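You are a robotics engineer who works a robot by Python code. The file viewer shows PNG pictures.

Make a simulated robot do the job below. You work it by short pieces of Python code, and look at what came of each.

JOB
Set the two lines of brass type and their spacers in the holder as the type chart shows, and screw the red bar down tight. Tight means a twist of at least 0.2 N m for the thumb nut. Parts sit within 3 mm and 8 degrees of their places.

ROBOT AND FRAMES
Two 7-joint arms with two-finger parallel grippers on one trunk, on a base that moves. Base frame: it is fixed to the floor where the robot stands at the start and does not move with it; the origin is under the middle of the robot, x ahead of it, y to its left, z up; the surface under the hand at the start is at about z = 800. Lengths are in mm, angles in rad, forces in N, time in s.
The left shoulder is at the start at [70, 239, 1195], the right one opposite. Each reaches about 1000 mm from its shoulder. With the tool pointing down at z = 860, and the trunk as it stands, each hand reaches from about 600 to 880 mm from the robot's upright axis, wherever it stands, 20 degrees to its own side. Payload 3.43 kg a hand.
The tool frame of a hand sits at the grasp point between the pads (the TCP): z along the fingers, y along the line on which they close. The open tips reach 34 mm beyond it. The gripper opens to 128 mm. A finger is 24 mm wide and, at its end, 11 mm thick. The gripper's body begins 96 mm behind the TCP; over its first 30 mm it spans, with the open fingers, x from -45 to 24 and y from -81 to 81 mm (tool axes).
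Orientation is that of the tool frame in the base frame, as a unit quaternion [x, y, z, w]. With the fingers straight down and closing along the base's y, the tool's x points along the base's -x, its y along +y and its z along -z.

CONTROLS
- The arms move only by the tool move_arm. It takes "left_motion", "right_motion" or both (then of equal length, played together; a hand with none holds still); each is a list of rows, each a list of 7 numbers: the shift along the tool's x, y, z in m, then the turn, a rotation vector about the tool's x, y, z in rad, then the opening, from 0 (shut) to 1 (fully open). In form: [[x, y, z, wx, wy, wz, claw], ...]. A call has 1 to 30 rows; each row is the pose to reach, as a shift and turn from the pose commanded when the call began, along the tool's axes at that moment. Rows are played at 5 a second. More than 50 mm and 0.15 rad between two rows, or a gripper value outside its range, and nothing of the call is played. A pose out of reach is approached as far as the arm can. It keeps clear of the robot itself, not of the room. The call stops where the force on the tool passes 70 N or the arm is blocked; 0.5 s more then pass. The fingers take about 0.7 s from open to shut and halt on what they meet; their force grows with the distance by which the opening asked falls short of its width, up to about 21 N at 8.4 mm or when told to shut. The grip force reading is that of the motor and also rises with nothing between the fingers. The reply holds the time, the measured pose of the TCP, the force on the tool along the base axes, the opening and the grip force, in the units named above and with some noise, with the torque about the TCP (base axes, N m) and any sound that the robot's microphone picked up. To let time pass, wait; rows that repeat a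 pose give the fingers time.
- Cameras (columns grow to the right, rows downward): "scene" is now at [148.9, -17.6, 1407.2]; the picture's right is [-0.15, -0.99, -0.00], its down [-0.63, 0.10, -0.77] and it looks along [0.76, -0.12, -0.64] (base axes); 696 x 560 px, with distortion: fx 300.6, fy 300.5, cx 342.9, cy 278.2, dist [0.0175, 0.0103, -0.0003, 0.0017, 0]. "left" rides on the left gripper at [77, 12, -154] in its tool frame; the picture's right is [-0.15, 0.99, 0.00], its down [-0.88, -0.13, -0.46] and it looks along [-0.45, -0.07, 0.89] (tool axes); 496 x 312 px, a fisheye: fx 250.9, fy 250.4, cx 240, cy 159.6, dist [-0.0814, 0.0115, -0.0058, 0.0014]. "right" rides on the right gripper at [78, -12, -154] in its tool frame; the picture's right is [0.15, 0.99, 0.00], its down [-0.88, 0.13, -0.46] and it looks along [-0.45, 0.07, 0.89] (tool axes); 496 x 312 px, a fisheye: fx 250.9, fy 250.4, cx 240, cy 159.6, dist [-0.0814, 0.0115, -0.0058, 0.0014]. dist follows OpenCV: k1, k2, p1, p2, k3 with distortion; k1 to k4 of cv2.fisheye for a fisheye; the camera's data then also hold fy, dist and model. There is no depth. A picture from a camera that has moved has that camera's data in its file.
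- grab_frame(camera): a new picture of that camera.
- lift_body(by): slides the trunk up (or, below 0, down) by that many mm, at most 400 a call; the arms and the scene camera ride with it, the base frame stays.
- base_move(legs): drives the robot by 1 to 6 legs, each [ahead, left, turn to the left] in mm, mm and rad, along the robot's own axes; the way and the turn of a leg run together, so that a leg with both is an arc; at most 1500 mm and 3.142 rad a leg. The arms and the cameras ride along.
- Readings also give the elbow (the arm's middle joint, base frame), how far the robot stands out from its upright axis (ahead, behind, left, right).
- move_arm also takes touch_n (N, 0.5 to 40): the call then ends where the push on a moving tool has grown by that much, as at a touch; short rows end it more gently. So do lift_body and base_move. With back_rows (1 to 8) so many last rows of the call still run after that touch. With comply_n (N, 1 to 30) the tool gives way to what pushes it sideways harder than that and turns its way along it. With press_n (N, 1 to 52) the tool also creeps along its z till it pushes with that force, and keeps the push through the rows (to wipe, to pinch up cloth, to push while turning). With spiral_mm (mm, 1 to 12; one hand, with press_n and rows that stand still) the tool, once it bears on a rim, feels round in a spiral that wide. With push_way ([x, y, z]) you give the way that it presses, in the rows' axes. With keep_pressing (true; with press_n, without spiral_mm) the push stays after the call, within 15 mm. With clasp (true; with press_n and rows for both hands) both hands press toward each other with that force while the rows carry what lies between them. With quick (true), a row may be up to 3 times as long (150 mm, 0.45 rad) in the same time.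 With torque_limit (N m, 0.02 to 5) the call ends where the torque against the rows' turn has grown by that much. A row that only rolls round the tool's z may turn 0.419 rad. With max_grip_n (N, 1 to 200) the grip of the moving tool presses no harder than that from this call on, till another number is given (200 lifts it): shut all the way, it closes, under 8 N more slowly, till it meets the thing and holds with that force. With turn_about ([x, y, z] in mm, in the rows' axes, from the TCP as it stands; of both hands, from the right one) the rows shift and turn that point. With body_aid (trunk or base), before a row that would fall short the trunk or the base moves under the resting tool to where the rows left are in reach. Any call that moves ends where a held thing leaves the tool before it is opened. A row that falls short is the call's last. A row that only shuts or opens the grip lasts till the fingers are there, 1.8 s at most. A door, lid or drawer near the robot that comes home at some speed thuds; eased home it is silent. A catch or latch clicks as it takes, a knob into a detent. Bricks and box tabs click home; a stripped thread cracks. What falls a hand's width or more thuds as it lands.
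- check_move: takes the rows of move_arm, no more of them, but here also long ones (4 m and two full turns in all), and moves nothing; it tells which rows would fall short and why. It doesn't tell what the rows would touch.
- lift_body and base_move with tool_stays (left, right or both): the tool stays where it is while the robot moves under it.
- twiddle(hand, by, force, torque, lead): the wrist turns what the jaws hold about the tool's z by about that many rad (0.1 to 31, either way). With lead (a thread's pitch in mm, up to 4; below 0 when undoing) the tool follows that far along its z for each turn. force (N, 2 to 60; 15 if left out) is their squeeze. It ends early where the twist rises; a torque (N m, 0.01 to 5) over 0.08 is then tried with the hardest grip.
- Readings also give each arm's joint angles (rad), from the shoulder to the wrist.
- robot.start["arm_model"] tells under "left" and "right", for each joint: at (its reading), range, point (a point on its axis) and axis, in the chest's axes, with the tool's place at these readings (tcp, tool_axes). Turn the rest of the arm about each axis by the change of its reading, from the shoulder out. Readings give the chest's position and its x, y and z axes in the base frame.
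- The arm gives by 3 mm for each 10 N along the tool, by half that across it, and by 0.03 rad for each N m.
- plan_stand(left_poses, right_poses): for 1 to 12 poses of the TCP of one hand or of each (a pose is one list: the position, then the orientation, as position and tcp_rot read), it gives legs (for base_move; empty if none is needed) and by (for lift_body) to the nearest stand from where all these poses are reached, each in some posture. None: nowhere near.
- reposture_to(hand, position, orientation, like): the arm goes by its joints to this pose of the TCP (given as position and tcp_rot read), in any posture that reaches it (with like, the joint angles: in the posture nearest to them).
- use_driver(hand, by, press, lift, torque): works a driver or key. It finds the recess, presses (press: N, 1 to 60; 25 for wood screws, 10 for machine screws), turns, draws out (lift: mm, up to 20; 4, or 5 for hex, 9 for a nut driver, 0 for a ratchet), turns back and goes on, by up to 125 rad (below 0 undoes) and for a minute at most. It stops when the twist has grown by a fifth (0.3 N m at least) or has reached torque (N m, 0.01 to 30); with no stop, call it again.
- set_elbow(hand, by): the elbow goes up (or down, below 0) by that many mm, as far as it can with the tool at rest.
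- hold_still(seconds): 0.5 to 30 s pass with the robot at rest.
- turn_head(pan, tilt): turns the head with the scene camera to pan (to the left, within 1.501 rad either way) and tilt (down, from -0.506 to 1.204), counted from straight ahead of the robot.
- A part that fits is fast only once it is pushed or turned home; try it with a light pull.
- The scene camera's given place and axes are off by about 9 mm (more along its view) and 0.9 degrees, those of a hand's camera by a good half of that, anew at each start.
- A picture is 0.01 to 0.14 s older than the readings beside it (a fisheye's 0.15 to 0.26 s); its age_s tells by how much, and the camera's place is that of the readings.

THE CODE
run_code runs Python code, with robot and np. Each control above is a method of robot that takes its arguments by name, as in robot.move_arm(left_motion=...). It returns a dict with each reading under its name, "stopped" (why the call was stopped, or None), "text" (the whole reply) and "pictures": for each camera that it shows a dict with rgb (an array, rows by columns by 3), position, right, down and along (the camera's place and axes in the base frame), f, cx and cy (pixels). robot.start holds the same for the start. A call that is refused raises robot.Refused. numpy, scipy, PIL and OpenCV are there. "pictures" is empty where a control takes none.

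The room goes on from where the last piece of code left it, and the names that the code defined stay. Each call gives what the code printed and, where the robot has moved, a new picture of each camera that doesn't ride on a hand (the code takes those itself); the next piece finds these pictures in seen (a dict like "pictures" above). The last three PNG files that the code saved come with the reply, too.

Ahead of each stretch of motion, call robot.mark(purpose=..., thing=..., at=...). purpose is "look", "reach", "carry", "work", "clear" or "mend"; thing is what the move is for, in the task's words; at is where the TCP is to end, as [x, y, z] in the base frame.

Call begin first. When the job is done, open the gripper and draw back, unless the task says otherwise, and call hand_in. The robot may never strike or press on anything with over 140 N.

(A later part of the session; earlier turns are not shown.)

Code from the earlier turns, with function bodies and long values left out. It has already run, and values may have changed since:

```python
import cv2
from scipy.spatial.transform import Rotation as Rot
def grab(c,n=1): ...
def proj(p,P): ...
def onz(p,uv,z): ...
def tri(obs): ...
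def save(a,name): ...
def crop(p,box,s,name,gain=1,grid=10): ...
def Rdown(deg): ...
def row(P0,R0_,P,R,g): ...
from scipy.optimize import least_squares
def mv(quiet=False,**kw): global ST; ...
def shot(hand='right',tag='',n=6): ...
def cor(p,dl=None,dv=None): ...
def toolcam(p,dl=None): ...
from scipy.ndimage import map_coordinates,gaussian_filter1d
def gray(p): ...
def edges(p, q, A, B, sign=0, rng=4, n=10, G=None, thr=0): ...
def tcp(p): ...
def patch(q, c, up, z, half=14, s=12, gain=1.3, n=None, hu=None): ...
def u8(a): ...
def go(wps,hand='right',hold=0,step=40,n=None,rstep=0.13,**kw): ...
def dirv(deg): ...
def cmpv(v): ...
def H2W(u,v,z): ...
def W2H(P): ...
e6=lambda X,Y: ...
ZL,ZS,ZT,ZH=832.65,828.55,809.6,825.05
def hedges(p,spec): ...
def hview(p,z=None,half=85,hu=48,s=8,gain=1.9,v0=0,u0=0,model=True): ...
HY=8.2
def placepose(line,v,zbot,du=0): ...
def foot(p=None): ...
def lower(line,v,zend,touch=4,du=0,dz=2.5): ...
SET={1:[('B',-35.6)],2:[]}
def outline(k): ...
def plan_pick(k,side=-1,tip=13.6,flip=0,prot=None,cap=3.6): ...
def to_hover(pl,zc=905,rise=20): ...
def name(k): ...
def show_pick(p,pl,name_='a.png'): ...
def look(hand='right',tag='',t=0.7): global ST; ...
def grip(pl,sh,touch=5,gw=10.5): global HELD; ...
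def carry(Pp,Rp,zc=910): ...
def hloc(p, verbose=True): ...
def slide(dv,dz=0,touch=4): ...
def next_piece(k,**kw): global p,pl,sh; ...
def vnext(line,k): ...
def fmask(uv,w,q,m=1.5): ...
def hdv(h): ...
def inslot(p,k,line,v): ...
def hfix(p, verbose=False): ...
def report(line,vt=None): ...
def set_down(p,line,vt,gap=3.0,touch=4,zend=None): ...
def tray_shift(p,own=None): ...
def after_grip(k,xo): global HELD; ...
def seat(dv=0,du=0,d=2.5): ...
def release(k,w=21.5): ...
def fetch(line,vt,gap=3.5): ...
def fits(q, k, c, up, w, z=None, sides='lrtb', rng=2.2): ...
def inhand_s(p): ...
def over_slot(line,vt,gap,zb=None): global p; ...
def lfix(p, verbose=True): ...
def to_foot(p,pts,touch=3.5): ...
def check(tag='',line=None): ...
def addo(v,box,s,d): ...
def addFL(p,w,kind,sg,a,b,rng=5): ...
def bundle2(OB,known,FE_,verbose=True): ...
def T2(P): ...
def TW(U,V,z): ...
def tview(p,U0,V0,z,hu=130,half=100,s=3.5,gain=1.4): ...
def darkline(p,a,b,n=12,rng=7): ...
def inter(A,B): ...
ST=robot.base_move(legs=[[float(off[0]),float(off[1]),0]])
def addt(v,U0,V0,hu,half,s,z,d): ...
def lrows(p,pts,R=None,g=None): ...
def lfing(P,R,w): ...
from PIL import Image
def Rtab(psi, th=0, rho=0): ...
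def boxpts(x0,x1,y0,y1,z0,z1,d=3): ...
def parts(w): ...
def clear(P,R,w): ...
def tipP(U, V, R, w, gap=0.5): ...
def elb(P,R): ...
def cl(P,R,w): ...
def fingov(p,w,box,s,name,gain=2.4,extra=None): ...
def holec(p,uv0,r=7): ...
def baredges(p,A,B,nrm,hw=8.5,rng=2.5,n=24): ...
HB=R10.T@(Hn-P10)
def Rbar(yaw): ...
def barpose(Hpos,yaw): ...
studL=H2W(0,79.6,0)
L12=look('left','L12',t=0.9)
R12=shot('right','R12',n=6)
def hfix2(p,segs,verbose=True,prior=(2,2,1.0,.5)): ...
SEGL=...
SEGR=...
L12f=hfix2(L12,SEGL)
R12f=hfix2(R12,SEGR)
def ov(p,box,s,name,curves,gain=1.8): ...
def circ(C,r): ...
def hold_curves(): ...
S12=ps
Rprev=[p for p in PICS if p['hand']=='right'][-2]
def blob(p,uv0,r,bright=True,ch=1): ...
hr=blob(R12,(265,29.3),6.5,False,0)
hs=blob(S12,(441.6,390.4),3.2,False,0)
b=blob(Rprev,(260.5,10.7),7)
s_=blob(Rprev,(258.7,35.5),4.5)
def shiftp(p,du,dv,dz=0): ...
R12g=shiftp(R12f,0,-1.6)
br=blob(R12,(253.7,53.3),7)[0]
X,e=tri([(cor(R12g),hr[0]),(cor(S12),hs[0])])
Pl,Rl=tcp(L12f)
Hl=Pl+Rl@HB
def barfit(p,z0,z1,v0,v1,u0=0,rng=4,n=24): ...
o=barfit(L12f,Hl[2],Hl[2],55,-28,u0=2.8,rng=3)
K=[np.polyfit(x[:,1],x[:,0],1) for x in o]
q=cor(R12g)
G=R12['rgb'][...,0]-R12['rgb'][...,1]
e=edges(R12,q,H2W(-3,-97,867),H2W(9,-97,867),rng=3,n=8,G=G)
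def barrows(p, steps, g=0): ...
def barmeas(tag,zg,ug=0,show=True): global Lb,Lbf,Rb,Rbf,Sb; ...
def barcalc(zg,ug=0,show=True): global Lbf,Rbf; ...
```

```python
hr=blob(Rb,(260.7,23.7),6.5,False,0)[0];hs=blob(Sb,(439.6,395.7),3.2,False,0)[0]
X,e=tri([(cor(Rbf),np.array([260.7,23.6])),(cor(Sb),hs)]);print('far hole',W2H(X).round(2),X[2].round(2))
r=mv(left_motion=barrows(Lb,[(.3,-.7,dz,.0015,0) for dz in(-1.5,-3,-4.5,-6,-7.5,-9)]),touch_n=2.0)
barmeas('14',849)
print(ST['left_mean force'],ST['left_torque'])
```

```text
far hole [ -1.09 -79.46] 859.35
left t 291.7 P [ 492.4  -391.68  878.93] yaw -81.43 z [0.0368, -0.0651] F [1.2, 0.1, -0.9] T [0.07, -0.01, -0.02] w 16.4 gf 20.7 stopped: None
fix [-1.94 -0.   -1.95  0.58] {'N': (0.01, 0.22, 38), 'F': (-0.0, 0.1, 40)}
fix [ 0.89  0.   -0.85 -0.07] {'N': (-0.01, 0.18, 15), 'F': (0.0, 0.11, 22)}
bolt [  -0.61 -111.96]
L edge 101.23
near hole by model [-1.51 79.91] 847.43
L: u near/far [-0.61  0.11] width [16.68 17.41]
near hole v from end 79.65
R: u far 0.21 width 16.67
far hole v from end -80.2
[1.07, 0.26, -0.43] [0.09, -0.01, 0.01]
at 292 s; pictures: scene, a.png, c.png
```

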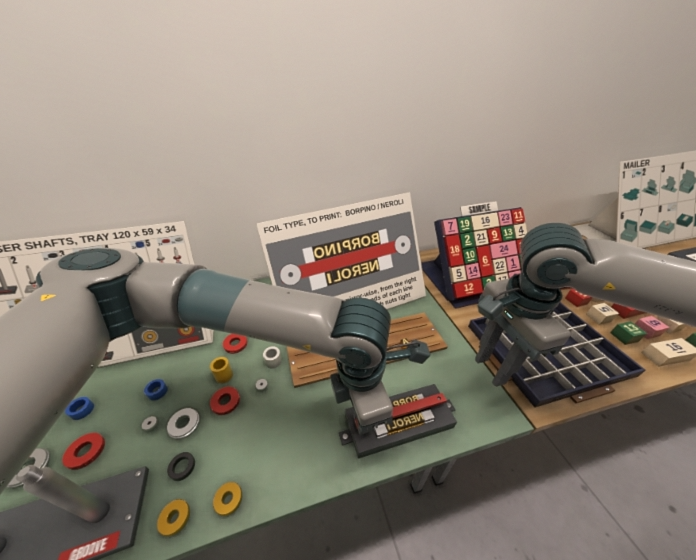

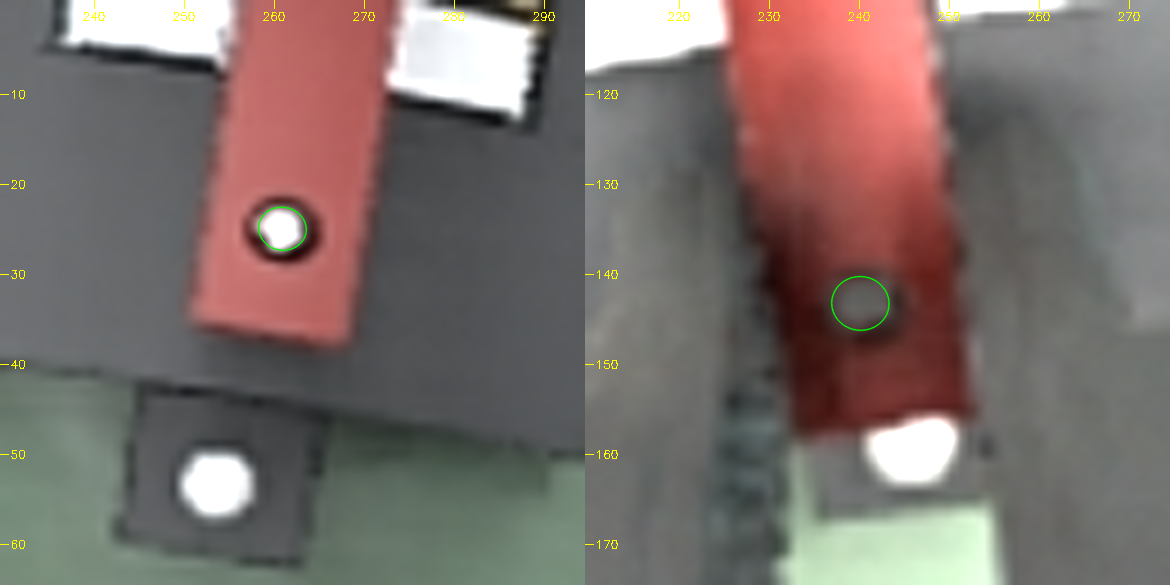

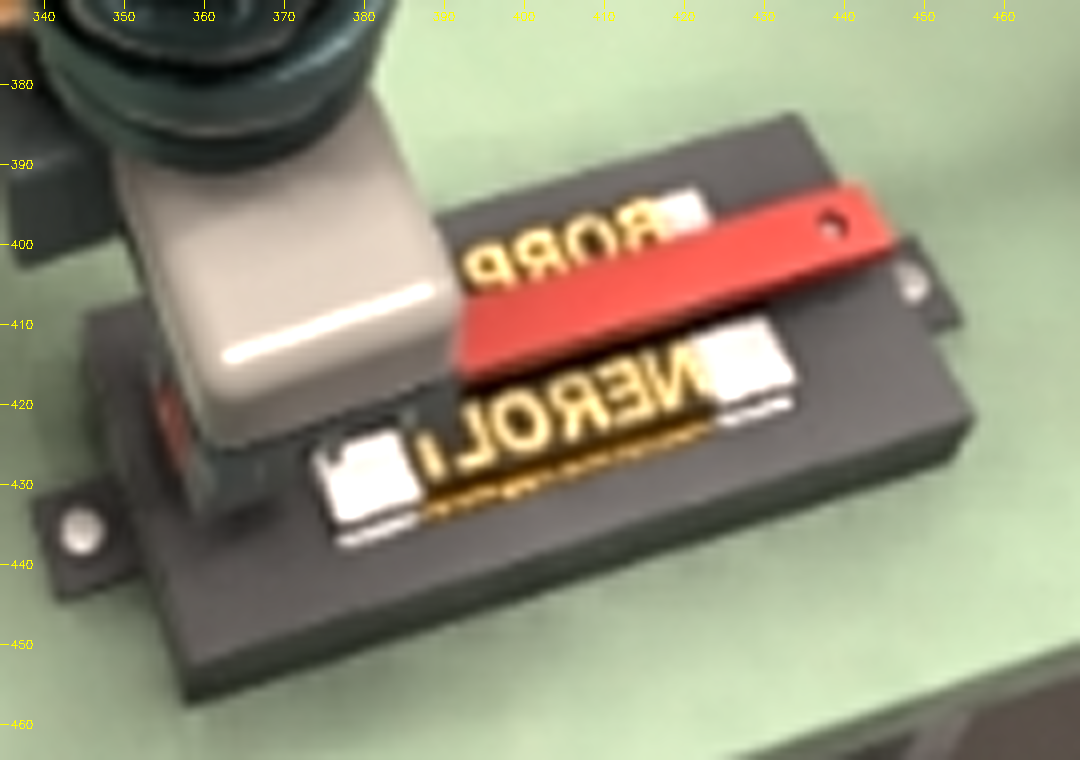

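```python
st=[(.5,0.1,-1.5,-.002,-.003),(.7,.1,-4,-.004,-.006),(.7,.1,-6.5,-.004,-.009)]+[(.7,.1,dz,-.004,-.011) for dz in(-9,-11,-13,-14.5,-16,-17,-18,-19,-20)]
r=mv(left_motion=barrows(Lb,st),touch_n=3.0)
barmeas('15',832)
print(ST['left_mean force'],ST['left_torque'])
```

```text
left t 295.3 P [ 492.48 -392.12  861.79] yaw -81.66 z [0.0301, -0.0609] F [0.0, 0.6, -0.1] T [-0.08, 0.05, -0.01] w 16.4 gf 20.8 stopped: stopped in row 12 (left hand): the force on the tool changed by as much as was asked; the commanded pose now lies on the row's line, as far along as the tool got
   ["stopped in row 12 (left hand): the force on the tool changed by as much as was asked; the commanded pose now lies on the row's line, as far along as the tool got"]
fix [ 0.02 -0.   -1.17  0.45] {'N': (0.0, 0.21, 36), 'F': (0.0, 0.1, 39)}
fix [ 1.05 -0.   -0.94  0.01] {'N': (-0.09, 0.19, 15), 'F': (-0.0, 0.12, 22)}
bolt [  -0.6  -112.11]
L edge 102.05
near hole by model [-1.3  79.42] 831.58
L: u near/far [-0.35  0.32] width [16.66 17.46]
near hole v from end 78.63
R: u far 0.25 width 16.9
far hole v from end -80.66
[0.18, 1.7, 0.54] [-0.02, 0.0, 0.05]
at 296 s; pictures: scene, a.png, c.png
```

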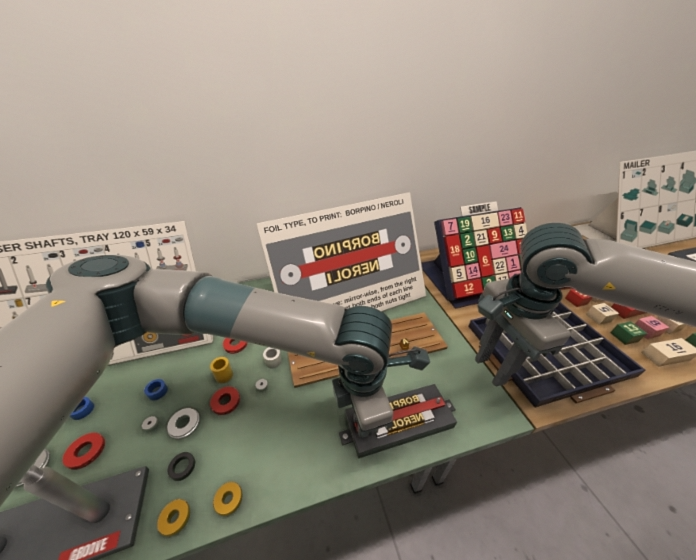

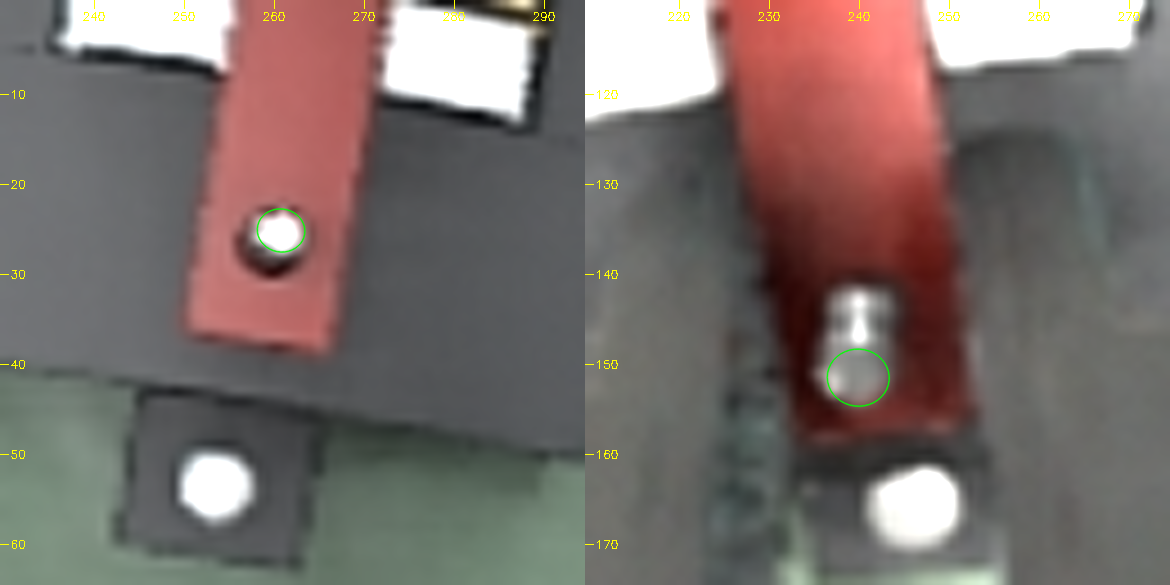

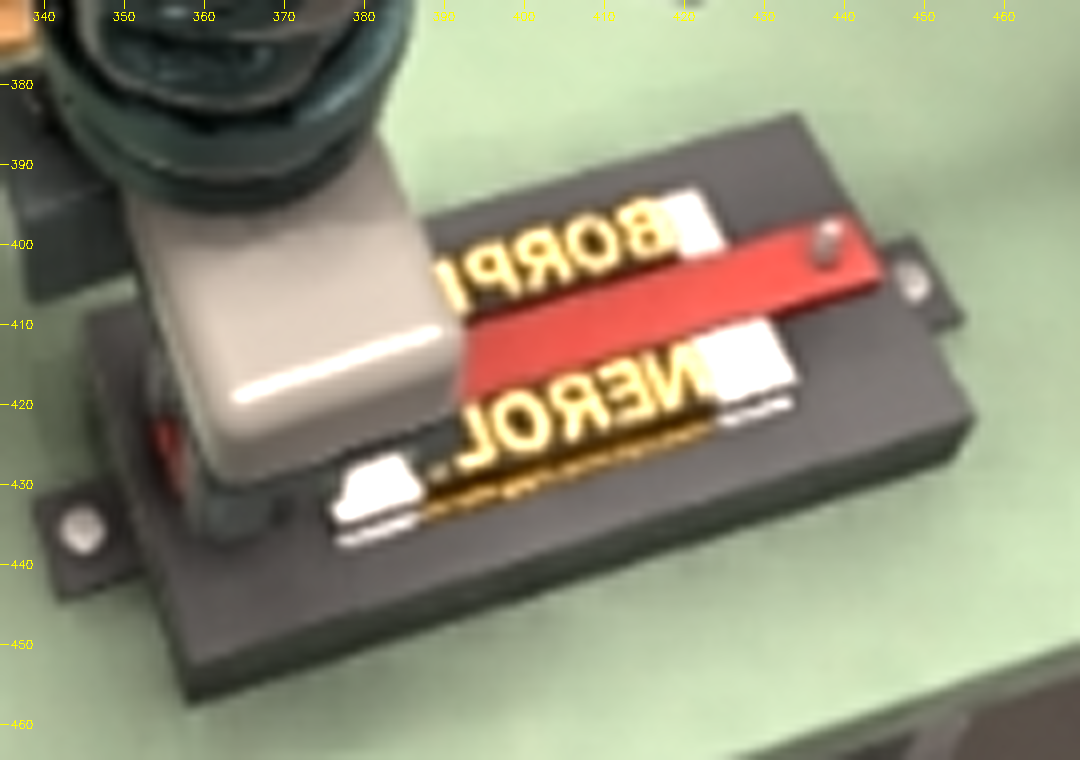

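```python
ch=np.array(ST['chest position']);q0=np.array(ST['left_joint angles']);print(ch,q0)
nA=np.array([618.7,-197.7,0]);nB=np.array([567.3,11.5,0]);studR=H2W(0,-79.6,0)
for nm,X,yaw in [('nB',nB+[0,0,840],-75),('nB',nB+[0,0,840],-50),('nA',nA+[0,0,840],-82),('sL',studL+[0,0,870],-82),('sR',studR+[0,0,870],-82),('sR',studR+[0,0,870],-120)]:
    print(nm,yaw,elb(X,Rdown(yaw)),robot.check_move(left_motion=lrows(None,[X],Rdown(yaw),.3))['text'][:120])
im=u8(patch(cor(Sb),np.array([590,-100,0.]),0,809,half=190,hu=150,s=3,gain=1.3));save(im,'a.png')
crop(Sb,(130,405,175,440),16,'b.png',gain=1.2);
```

```text
[  77.5 -303.4 1200.6] [ 1.42  0.09 -1.72  2.   -1.83  1.46  0.52]
nB -75 (array([ 1.37,  1.03, -1.69,  2.09, -1.8 ,  1.38, -0.22]), np.float64(0.0), array([[ 424.,  230., 1148.]]), array([[ 563.,  -69., 1076.]])) every row is in reach
nB -50 (array([ 1.37,  1.03, -1.69,  2.09, -1.8 ,  1.38,  0.22]), np.float64(0.0), array([[ 424.,  230., 1148.]]), array([[ 563.,  -70., 1076.]])) every row is in reach
nA -82 (array([ 1.46,  0.51, -1.77,  1.88, -1.74,  1.36, -0.04]), np.float64(0.0), array([[ 541.,   43., 1151.]]), array([[ 584., -284., 1076.]])) every row is in reach
sL -82 (array([ 1.53,  0.05, -1.8 ,  1.94, -1.69,  1.37,  0.48]), np.float64(0.0), array([[ 556., -154., 1176.]]), array([[ 431., -461., 1106.]])) every row is in reach
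sR -82 (array([ 1.42, -0.29, -1.68,  1.43, -1.7 ,  1.49,  0.31]), np.float64(0.002), array([[ 503., -291., 1137.]]), array([[ 431., -620., 1106.]])) left hand would fall short: row 1 (row 1: the arm would meet the other arm; short by 44.0 mm and 0.017 rad; the last pos
sR -120 (array([ 1.42, -0.29, -1.68,  1.43, -1.7 ,  1.49, -0.36]), np.float64(0.002), array([[ 503., -291., 1137.]]), array([[ 431., -620., 1106.]])) left hand would fall short: row 1 (row 1: the arm would meet the other arm; short by 45.0 mm and 0.192 rad; the last pos
at 296 s; pictures: scene, a.png, b.png
```

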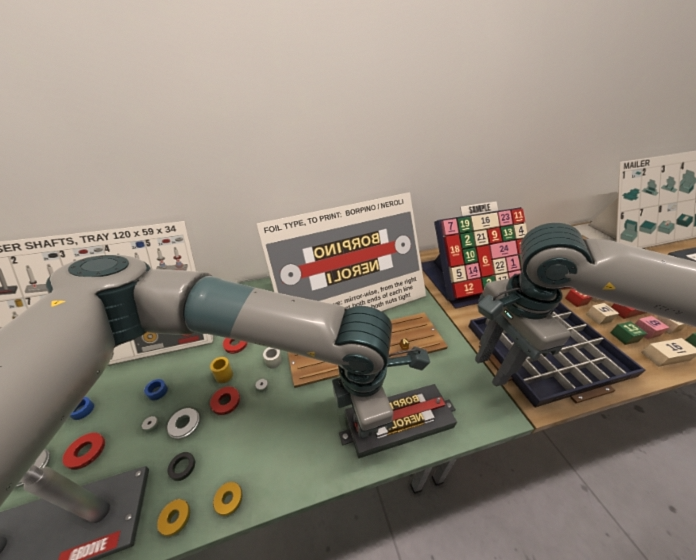

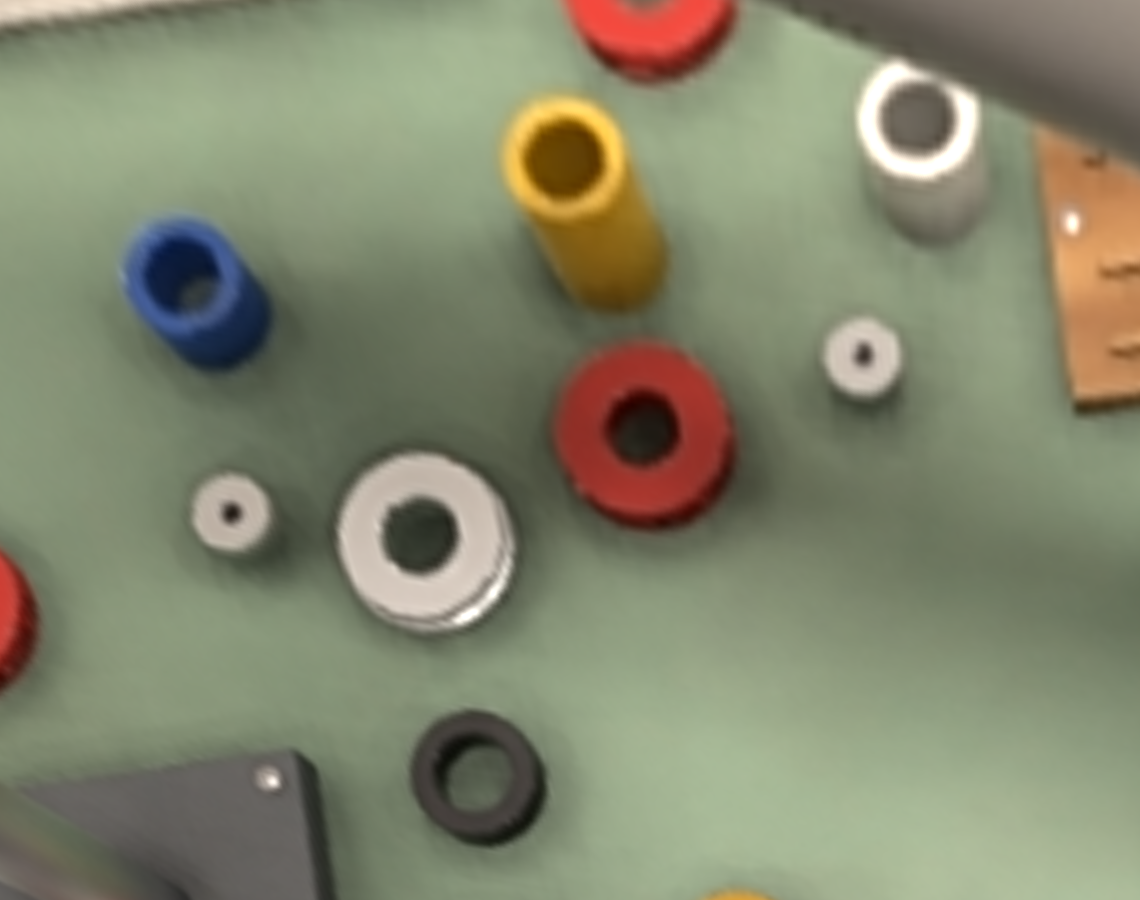

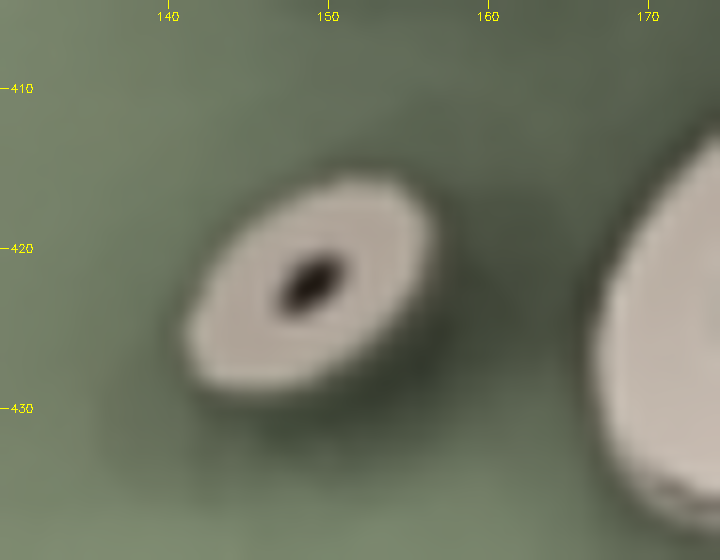

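```python
P,R=tcp(Lb)
robot.mark(purpose='clear',thing='red bar',at=[float(P[0]),float(P[1]),float(P[2]+30)])
r=mv(left_motion=[[0,0,0,0,0,0,30/128]])
RN=Rdown(-78)
robot.mark(purpose='reach',thing='thumb nut',at=[567.3,11.5,841.])
r=go([(P+[0,0,20],R,36/128),(P+[2,30,48],R,42/128),(np.array([535,-180,925.]),RN,42/128),(np.array([565,-5,895.]),RN,42/128),(np.array([567.3,11.5,866.]),RN,42/128)],hand='left',step=42)
N1=look('left','nutB hover');Rb=shot('right','bar down');Sb=grab('scene',8);Sb['hand']='scene'
Image.fromarray(u8(N1['rgb']*1.3)).resize((992,624),Image.LANCZOS).save('l.png')
fingov(N1,42,np.array([190,85,300,175]),9,'a.png',gain=1.6)
ov(Sb,(335,370,470,465),8,'c.png',[],gain=1.4);
```

```text
left t 296.6 P [ 491.44 -392.96  862.33] yaw -81.52 z [0.0318, -0.0504] F [-1.0, -0.2, 1.3] T [-0.07, 0.07, 0.03] w 29.6 gf 0.4 stopped: None
left t 300.3 P [569.34  11.04 863.28] yaw -78.11 z [0.0017, -0.0054] F [0.3, -0.7, 0.6] T [0.02, -0.03, -0.02] w 41.5 gf 0.0 stopped: None
at 301 s; pictures: scene, l.png, a.png, c.png
```

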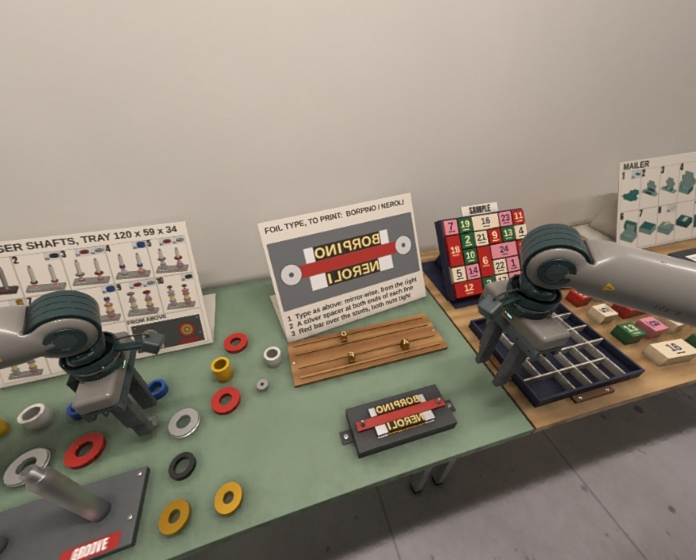

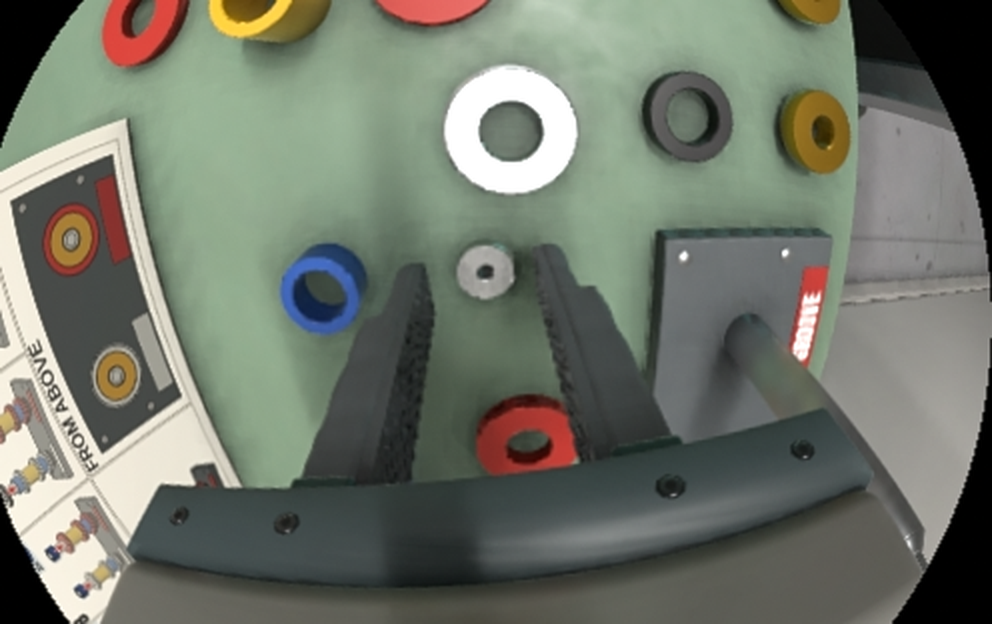

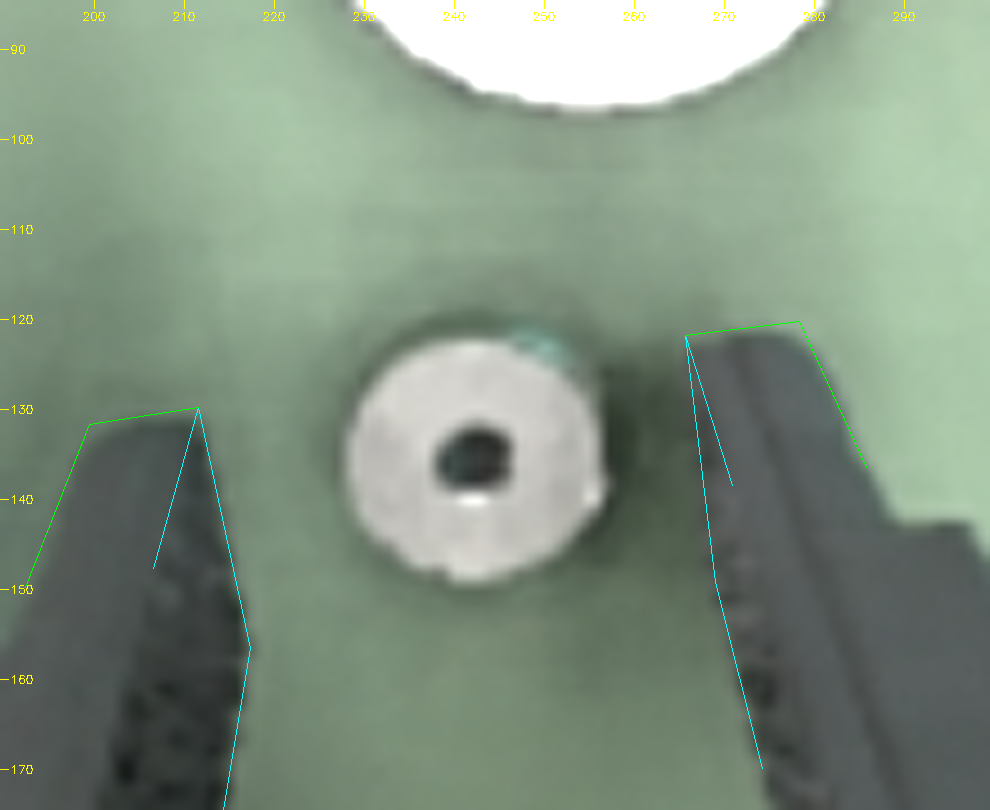

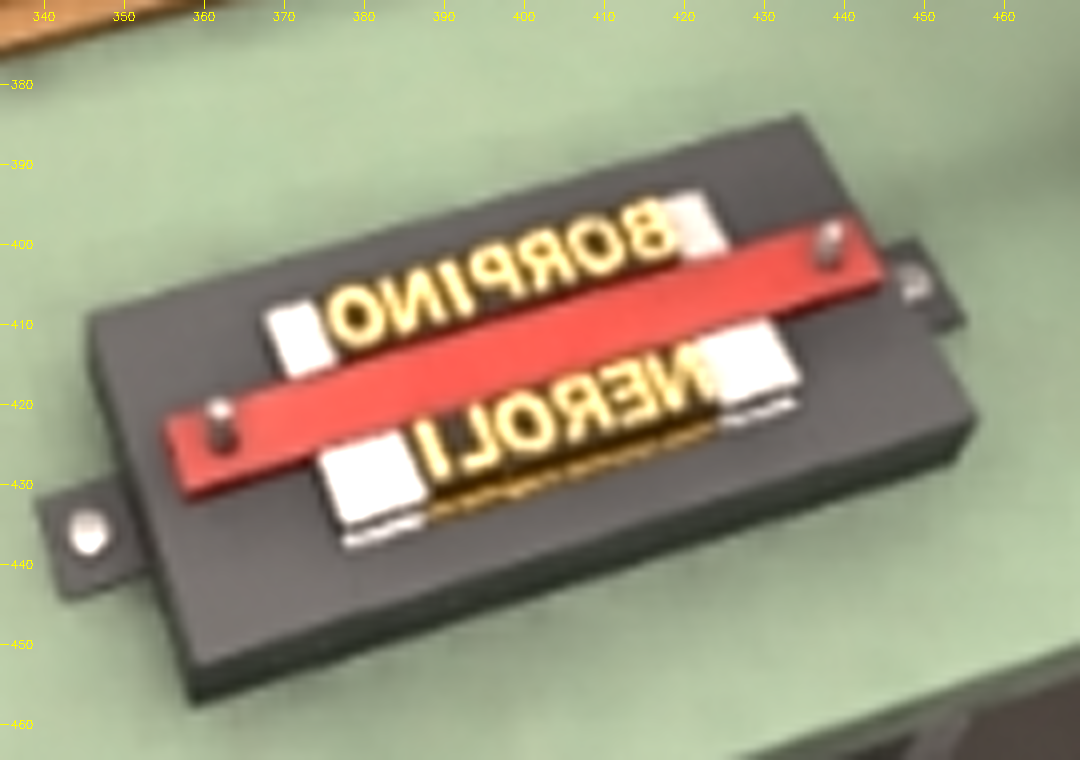

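```python
def circfit(p,C0,r0,z,G=None,sign=-1,rng=2.5,q=None,ang=(0,360),n=48):
    q=cor(p) if q is None else q;G=p['rgb'][...,0] if G is None else G
    C=np.array([C0[0],C0[1],z],float);r=r0
    for it in range(3):
        t=np.radians(np.linspace(ang[0],ang[1],n,endpoint=False));X=C+r*np.c_[np.cos(t),np.sin(t),0*t];uv=proj(q,X);c=proj(q,C)[0]
        nn=uv-c;nn/=np.linalg.norm(nn,axis=1)[:,None];s=np.arange(-rng-1,rng+1.01,.1);E=[]
        for u,ni in zip(uv,nn):
            pr=map_coordinates(G,[u[1]+s*ni[1],u[0]+s*ni[0]],order=1,mode='nearest');g=gaussian_filter1d(pr,5,order=1)*sign
            i=np.argmax(g[10:-10])+10;E.append(u+s[i]*ni)
        W=onz(q,np.array(E),z)
        o=least_squares(lambda x:(np.hypot(W[:,0]-x[0],W[:,1]-x[1])-x[2])/.2,[C[0],C[1],r],loss='cauchy');C[:2]=o.x[:2];r=o.x[2]
    return C,r,np.median(abs(o.fun))*.2
Sg=S12
for z in(808,811,814,817):
    c0=onz(cor(N1),[[242.2,135.6]],z)[0];C,r,e=circfit(N1,c0,12,z)
    c1=onz(cor(Sg),[[149,422.3]],z)[0];C2,r2,e2=circfit(Sg,c1,13,z,rng=1.5)
    print(z,C.round(2),round(r,2),round(e,2),'| scene',C2.round(2),round(r2,2),round(e2,2))
P,R=tcp(N1);print(P,(P+R@[0,0,34]))
a=np.hstack([crop(N1,(220,112,265,157),12,None,gain=g) for g in(1.2,3)]);save(a,'a.png')
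# silver washer and black ring as height checks
for nm,uv,us,r0 in(('washer',(255.5,65.5),(183.5,422.3),28),):
  for z in(808,811,814):
    C,r,e=circfit(N1,onz(cor(N1),[uv],z)[0],r0,z);C2,r2,e2=circfit(Sg,onz(cor(Sg),[us],z)[0],r0,z,rng=1.5);print(nm,z,C.round(2),round(r,2),C2.round(2),round(r2,2))
```

```text
808 [567.64  15.88 808.  ] 12.65 0.17 | scene [569.47  13.54 808.  ] 12.6 0.21
811 [567.75  14.69 811.  ] 12.46 0.16 | scene [567.84  11.88 811.  ] 12.55 0.24
814 [567.86  13.51 814.  ] 12.28 0.16 | scene [566.16  10.19 814.  ] 12.46 0.26
817 [567.97  12.33 817.  ] 12.1 0.16 | scene [564.49   8.54 817.  ] 12.4 0.26
[569.37  10.84 863.37] [569.44  10.66 829.38]
washer 808 [560.67 -47.79 808.  ] 26.98 [558.36 -52.65 808.  ] 28.22
washer 811 [560.88 -48.05 811.  ] 26.59 [558.16 -53.16 811.  ] 29.61
washer 814 [561.08 -48.3  814.  ] 26.19 [555.17 -55.3  814.  ] 27.95
at 301 s; pictures: a.png
```

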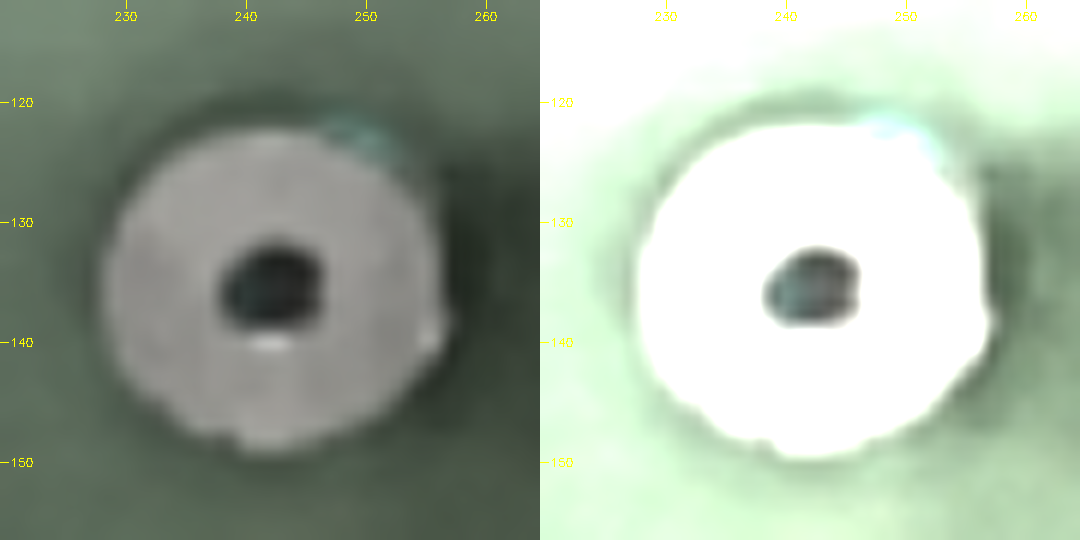

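```python
P,R=tcp(N1);T=np.array([567.8,14.5,839.])
pts=[np.r_[P[:2]*.35+T[:2]*.65,858],np.r_[T[:2],851],np.r_[T[:2],845],np.r_[T[:2],841.5],T]
rows=[row(P,R,p,RN,g/128) for p,g in zip(pts,(38,34,34,34,34))]
r=mv(left_motion=rows,touch_n=3)
N2=look('left','nutB down')
P,R=tcp(N2);print(P,ST['left_mean force'])
for z in(808,811,814,817):
    C,r_,e=circfit(N2,T,12.4,z);print(z,C.round(2),round(r_,2),round(e,2),'in tool',(R.T@(C-P)).round(2))
fingov(N2,ST['left_grip_width'],np.array([190,95,300,175]),9,'a.png',gain=1.8)
```

```text
left t 302.6 P [568.03  15.96 838.18] yaw -78.11 z [0.0029, -0.0066] F [0.3, -0.3, -0.8] T [-0.02, 0.0, 0.0] w 33.9 gf 0.1 stopped: None
[567.91  15.96 838.08] [0.16, 0.24, 0.1]
808 [568.07  16.4  808.  ] 12.74 0.16 in tool [-0.61 -0.21 30.07]
811 [568.15  15.13 811.  ] 12.53 0.17 in tool [ 0.67 -0.03 27.08]
814 [568.26  13.86 814.  ] 12.31 0.15 in tool [ 1.96  0.12 24.09]
817 [568.34  12.59 817.  ] 12.11 0.15 in tool [ 3.23  0.3  21.1 ]
at 303 s; pictures: scene, a.png
```

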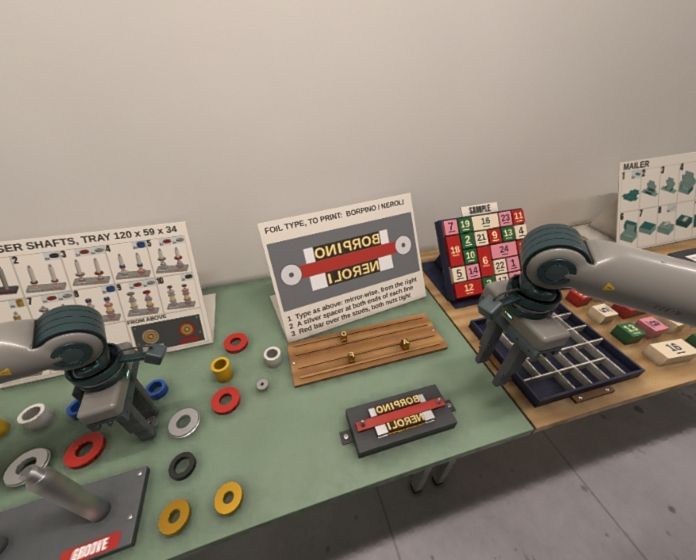

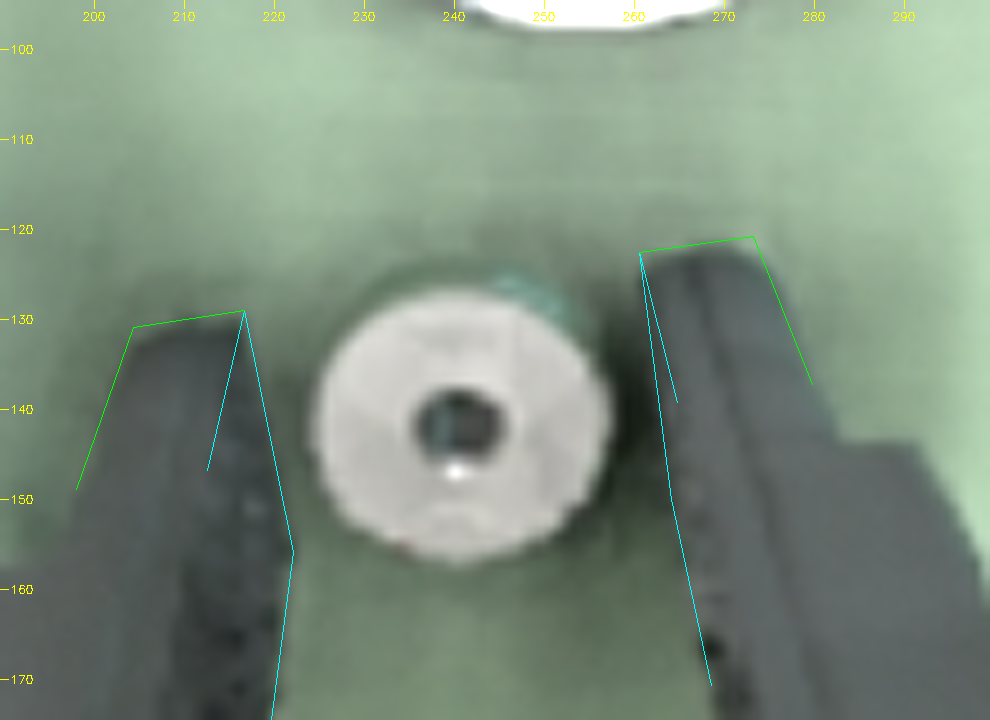

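```python
r=mv(left_motion=[[0,0,0,0,0,0,0]])
N3=look('left','nutB held',t=0.5)
P,R=tcp(N3);print(P,ST['left_mean force'],ST['left_grip_width'])
for z in(808,811,814,817):
    C,r_,e=circfit(N3,T,12.4,z);print(z,C.round(2),round(r_,2),round(e,2),'in tool',(R.T@(C-P)).round(2))
fingov(N3,ST['left_grip_width'],np.array([190,95,300,175]),9,'a.png',gain=1.8)
```

```text
left t 304.1 P [566.29  15.45 838.04] yaw -78.14 z [0.0024, 0.0031] F [-0.4, -1.0, -0.3] T [0.0, 0.0, -0.02] w 24.3 gf 20.5 stopped: None
[566.29  15.31 838.01] [-0.33, 0.11, -0.06] 24.3
808 [566.66  15.98 808.  ] 12.8 0.17 in tool [-0.51 -0.42 30.01]
811 [566.75  14.66 811.  ] 12.58 0.18 in tool [ 0.78 -0.24 27.01]
814 [566.83  13.36 814.  ] 12.36 0.17 in tool [ 2.07 -0.06 24.01]
817 [566.91  12.06 817.  ] 12.14 0.15 in tool [ 3.35  0.12 21.  ]
at 305 s; pictures: scene, a.png
```

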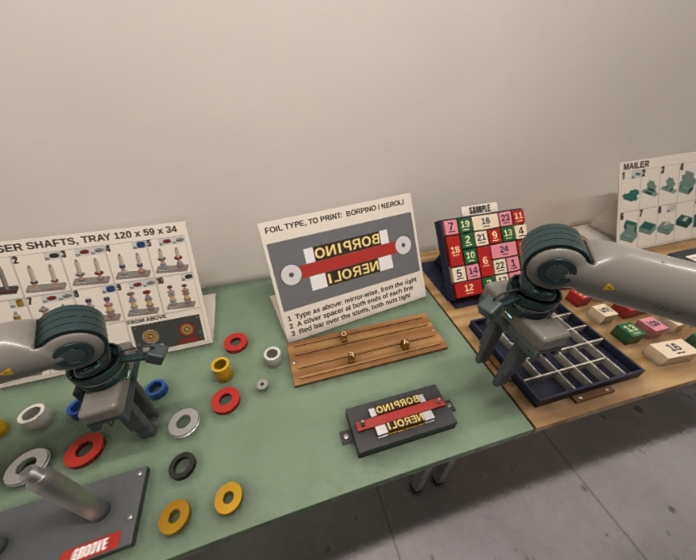

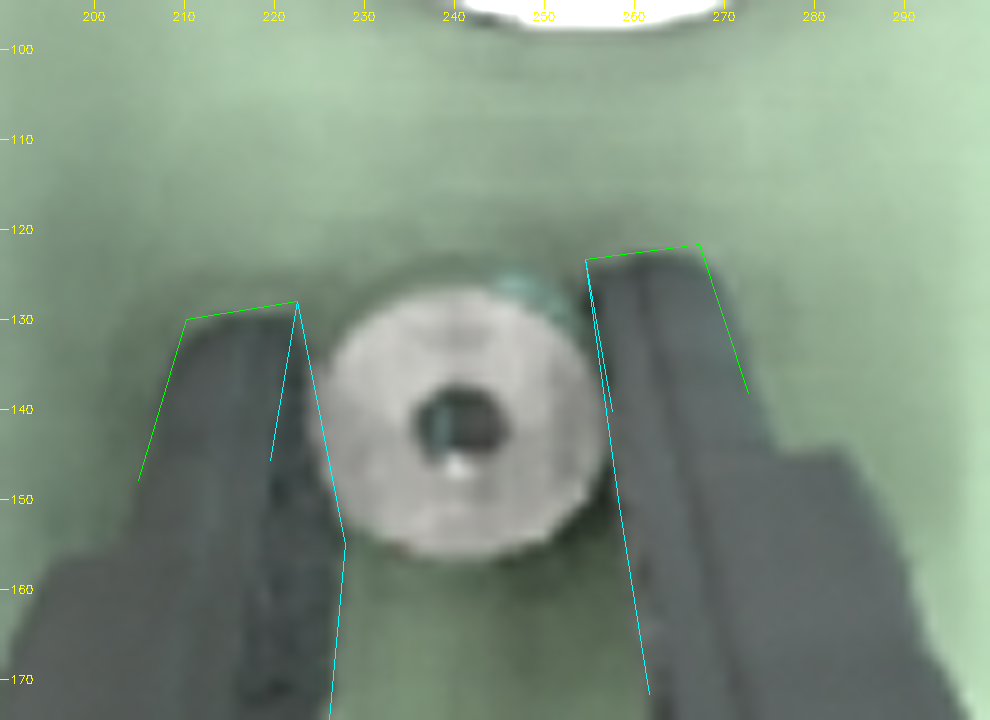

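```python
NT=np.array([1.2,-.2,26.]);P,R=tcp(N3)
RS=Rdown(-80)
Tg=H2W(.6,79.7+2.0,0)-RS@NT*[1,1,0]
robot.mark(purpose='carry',thing='thumb nut',at=[float(Tg[0]),float(Tg[1]),880.])
r=go([(P+[0,-3,25],RN,0),(np.array([548,-90,900.]),RN,0),(np.array([503,-340,910.]),RS,0),(Tg+[0,0,899],RS,0),(Tg+[0,0,891],RS,0)],hand='left',step=40)
def nutmeas(tag,vs=79.7,t=0.7,show=True,doLook=True):
    global Nb,Nbf,Sb
    if doLook: Nb=look('left',tag,t);Sb=grab('scene',8);Sb['hand']='scene'
    Nbf=hfix2(Nb,SEGL[:2])
    q=cor(Nbf);vv=[]
    for u0,u1 in((-40,-33),(33,40)):
        e=edges(Nb,q,H2W(u0,99.2,ZH),H2W(u1,99.2,ZH),rng=4,n=8,G=gray(Nb),thr=1)
        if len(e): e=e[fmask(e,ST['left_grip_width'],toolcam(Nb))]
        if len(e): vv.append(np.median([W2H(x)[1] for x in onz(q,e,ZH)]))
    print('L edge',np.round(vv,2))
    if vv: Nbf=shiftp(Nbf,0,99.2-vv[0])
    P,R=tcp(Nbf);X=P+R@NT
    C,r_,e=circfit(Nbf,X,12.5,X[2]);print('nut top',W2H(C).round(2),round(C[2],2),'r',round(r_,2),round(e,2),'in tool',(R.T@(C-P)).round(2),'tilt',(R[:2,2]).round(4))
    print('tool axis at tips',W2H(P+R@[0,0,30]).round(2),'tips z',(P+R@[0,0,34])[2].round(2),'F',ST['left_mean force'])
    if show:
        ov(Nbf,(170,60,310,180),7,'a.png',hold_curves(),gain=1.5)
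        ov(Sb,(335,385,410,460),12,'c.png',[],gain=1.6)
nutmeas('nutB over stud')
```

```text
left t 307.5 P [ 493.64 -389.46  892.04] yaw -79.73 z [-0.0036, -0.0047] F [-0.4, 0.3, -1.6] T [-0.02, 0.0, 0.02] w 24.3 gf 21.2 stopped: None
fix [-1.52  0.   -2.05  0.29] {'N': (-0.0, 0.19, 36), 'F': (-0.0, 0.09, 39)}
L edge []
nut top [ 0.22 80.85] 865.27 r 12.39 0.32 in tool [ 1.52 -0.23 26.  ] tilt [-0. -0.]
tool axis at tips [-0.08 82.36] tips z 857.27 F [-0.07, -0.06, -0.3]
at 308 s; pictures: scene, a.png, c.png
```

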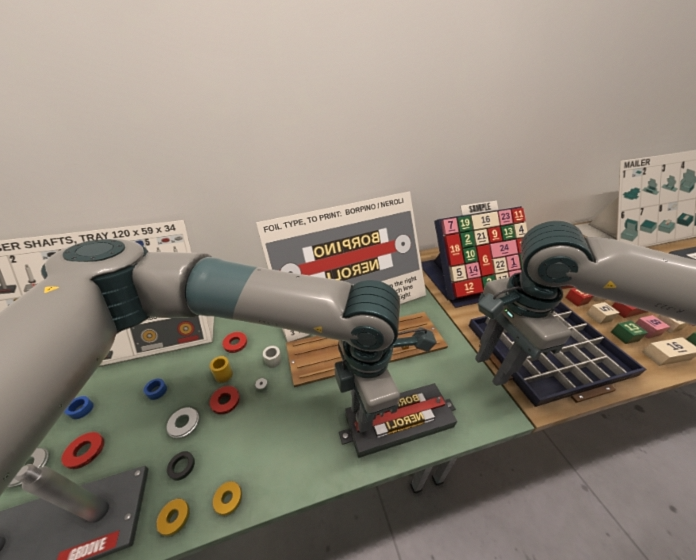

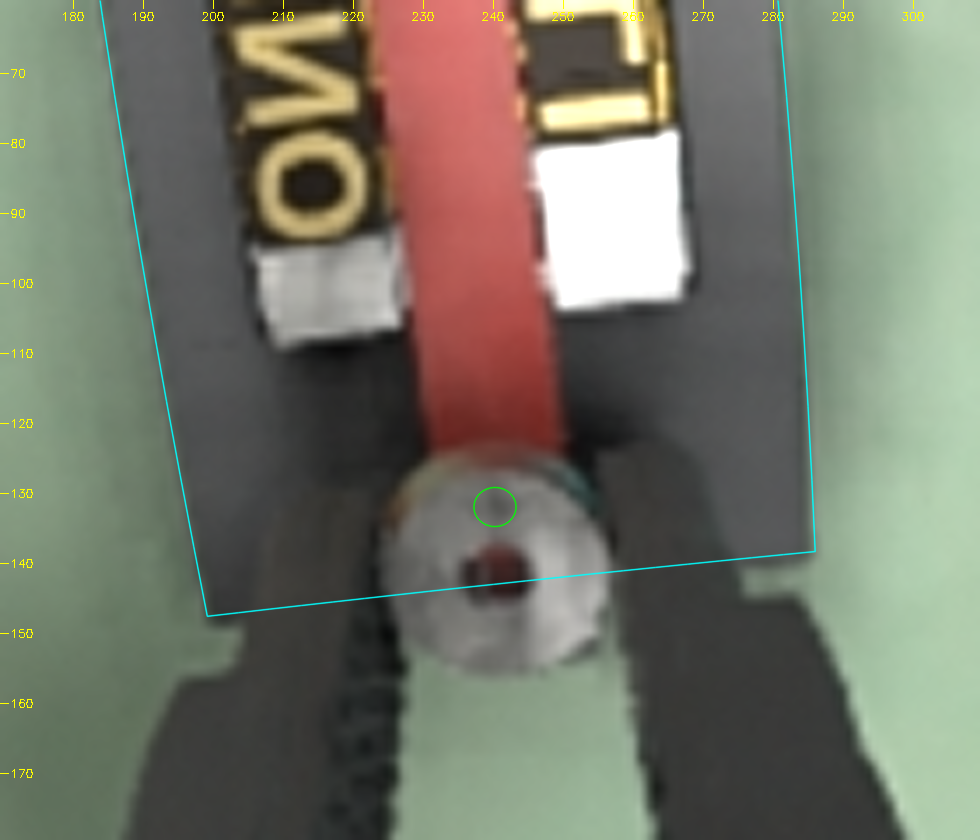

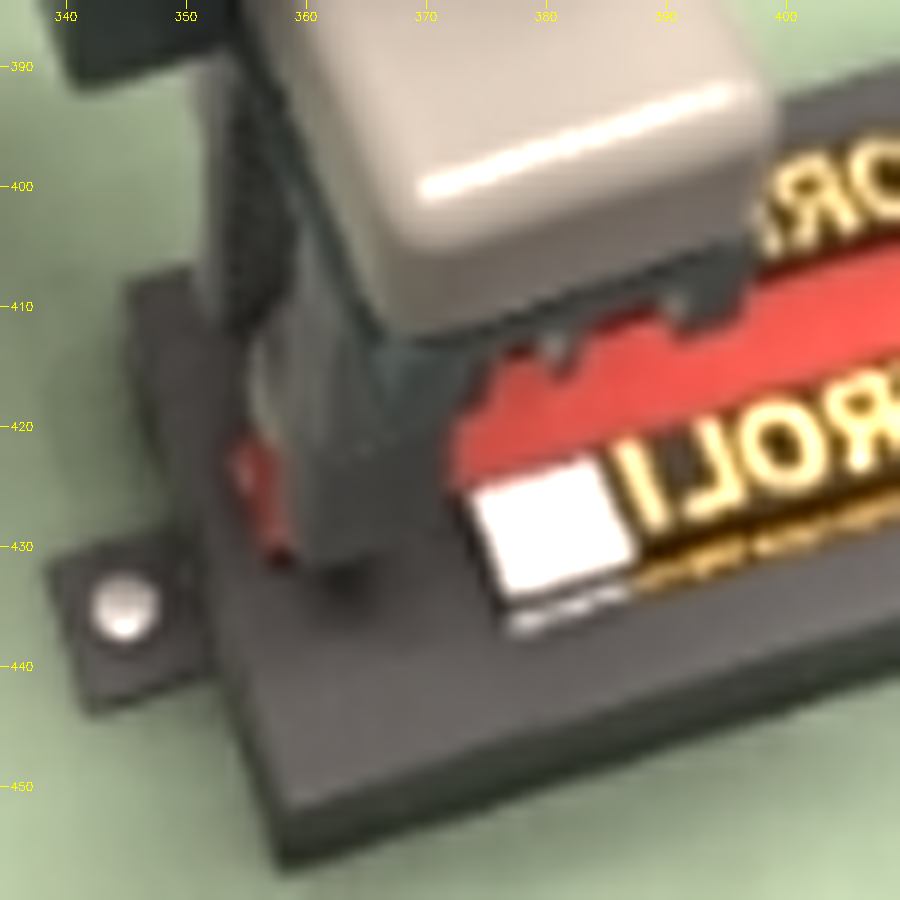

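```python
def vfix(p):
    q=cor(p);vv=[];G=p['rgb'][...,1]
    for u0,u1 in((-40,-34.5),(37.5,40)):
        e=edges(p,q,H2W(u0,100.5,ZH),H2W(u1,100.5,ZH),rng=2.5,n=8,G=G,thr=1)
        if len(e): vv.append(np.median([W2H(x)[1] for x in onz(q,e,ZH)]))
    return np.array(vv)
print(vfix(Nbf))
Rp=hfix2(Rprev,SEGL[:2]+[('L',(-38,99.2),(38,99.2),20)])
a=hview(Rp,z=836.4,half=40,hu=30,s=10,gain=1.2,v0=35,model=False);b=hview(Nbf,z=836.4,half=40,hu=30,s=10,gain=1.2,v0=35,model=False)
save(np.vstack([a,b]),'a.png')
A=cv2.cvtColor(a,cv2.COLOR_RGB2GRAY).astype(np.float32);B=cv2.cvtColor(b,cv2.COLOR_RGB2GRAY).astype(np.float32)
for nm,sl_ in(('far',np.s_[60:200,330:740]),('near',np.s_[410:540,400:740])):
    m=cv2.matchTemplate(B[sl_[0].start-40:sl_[0].stop+40,sl_[1].start-50:sl_[1].stop+50],A[sl_],cv2.TM_CCOEFF_NORMED);y,x=np.unravel_index(m.argmax(),m.shape);print(nm,'du',-(y-40)/10,'dv',-(x-50)/10,m.max().round(2))
s_=blob(Rprev,(258.7,35.5),4.5);print('stud in ref',W2H(onz(cor(Rp),[s_[0]],847.3)[0]).round(2))
```

```text
[101.18 101.24]
fix [ 0.29 -0.67 -1.24  0.01] {'N': (-0.01, 0.25, 35), 'F': (-0.01, 0.18, 34), 'L': (-0.11, 0.69, 20)}
far du 0.0 dv 2.2 0.94
near du 0.0 dv 2.2 0.96
stud in ref [ 0.18 78.99]
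at 308 s; pictures: a.png
```

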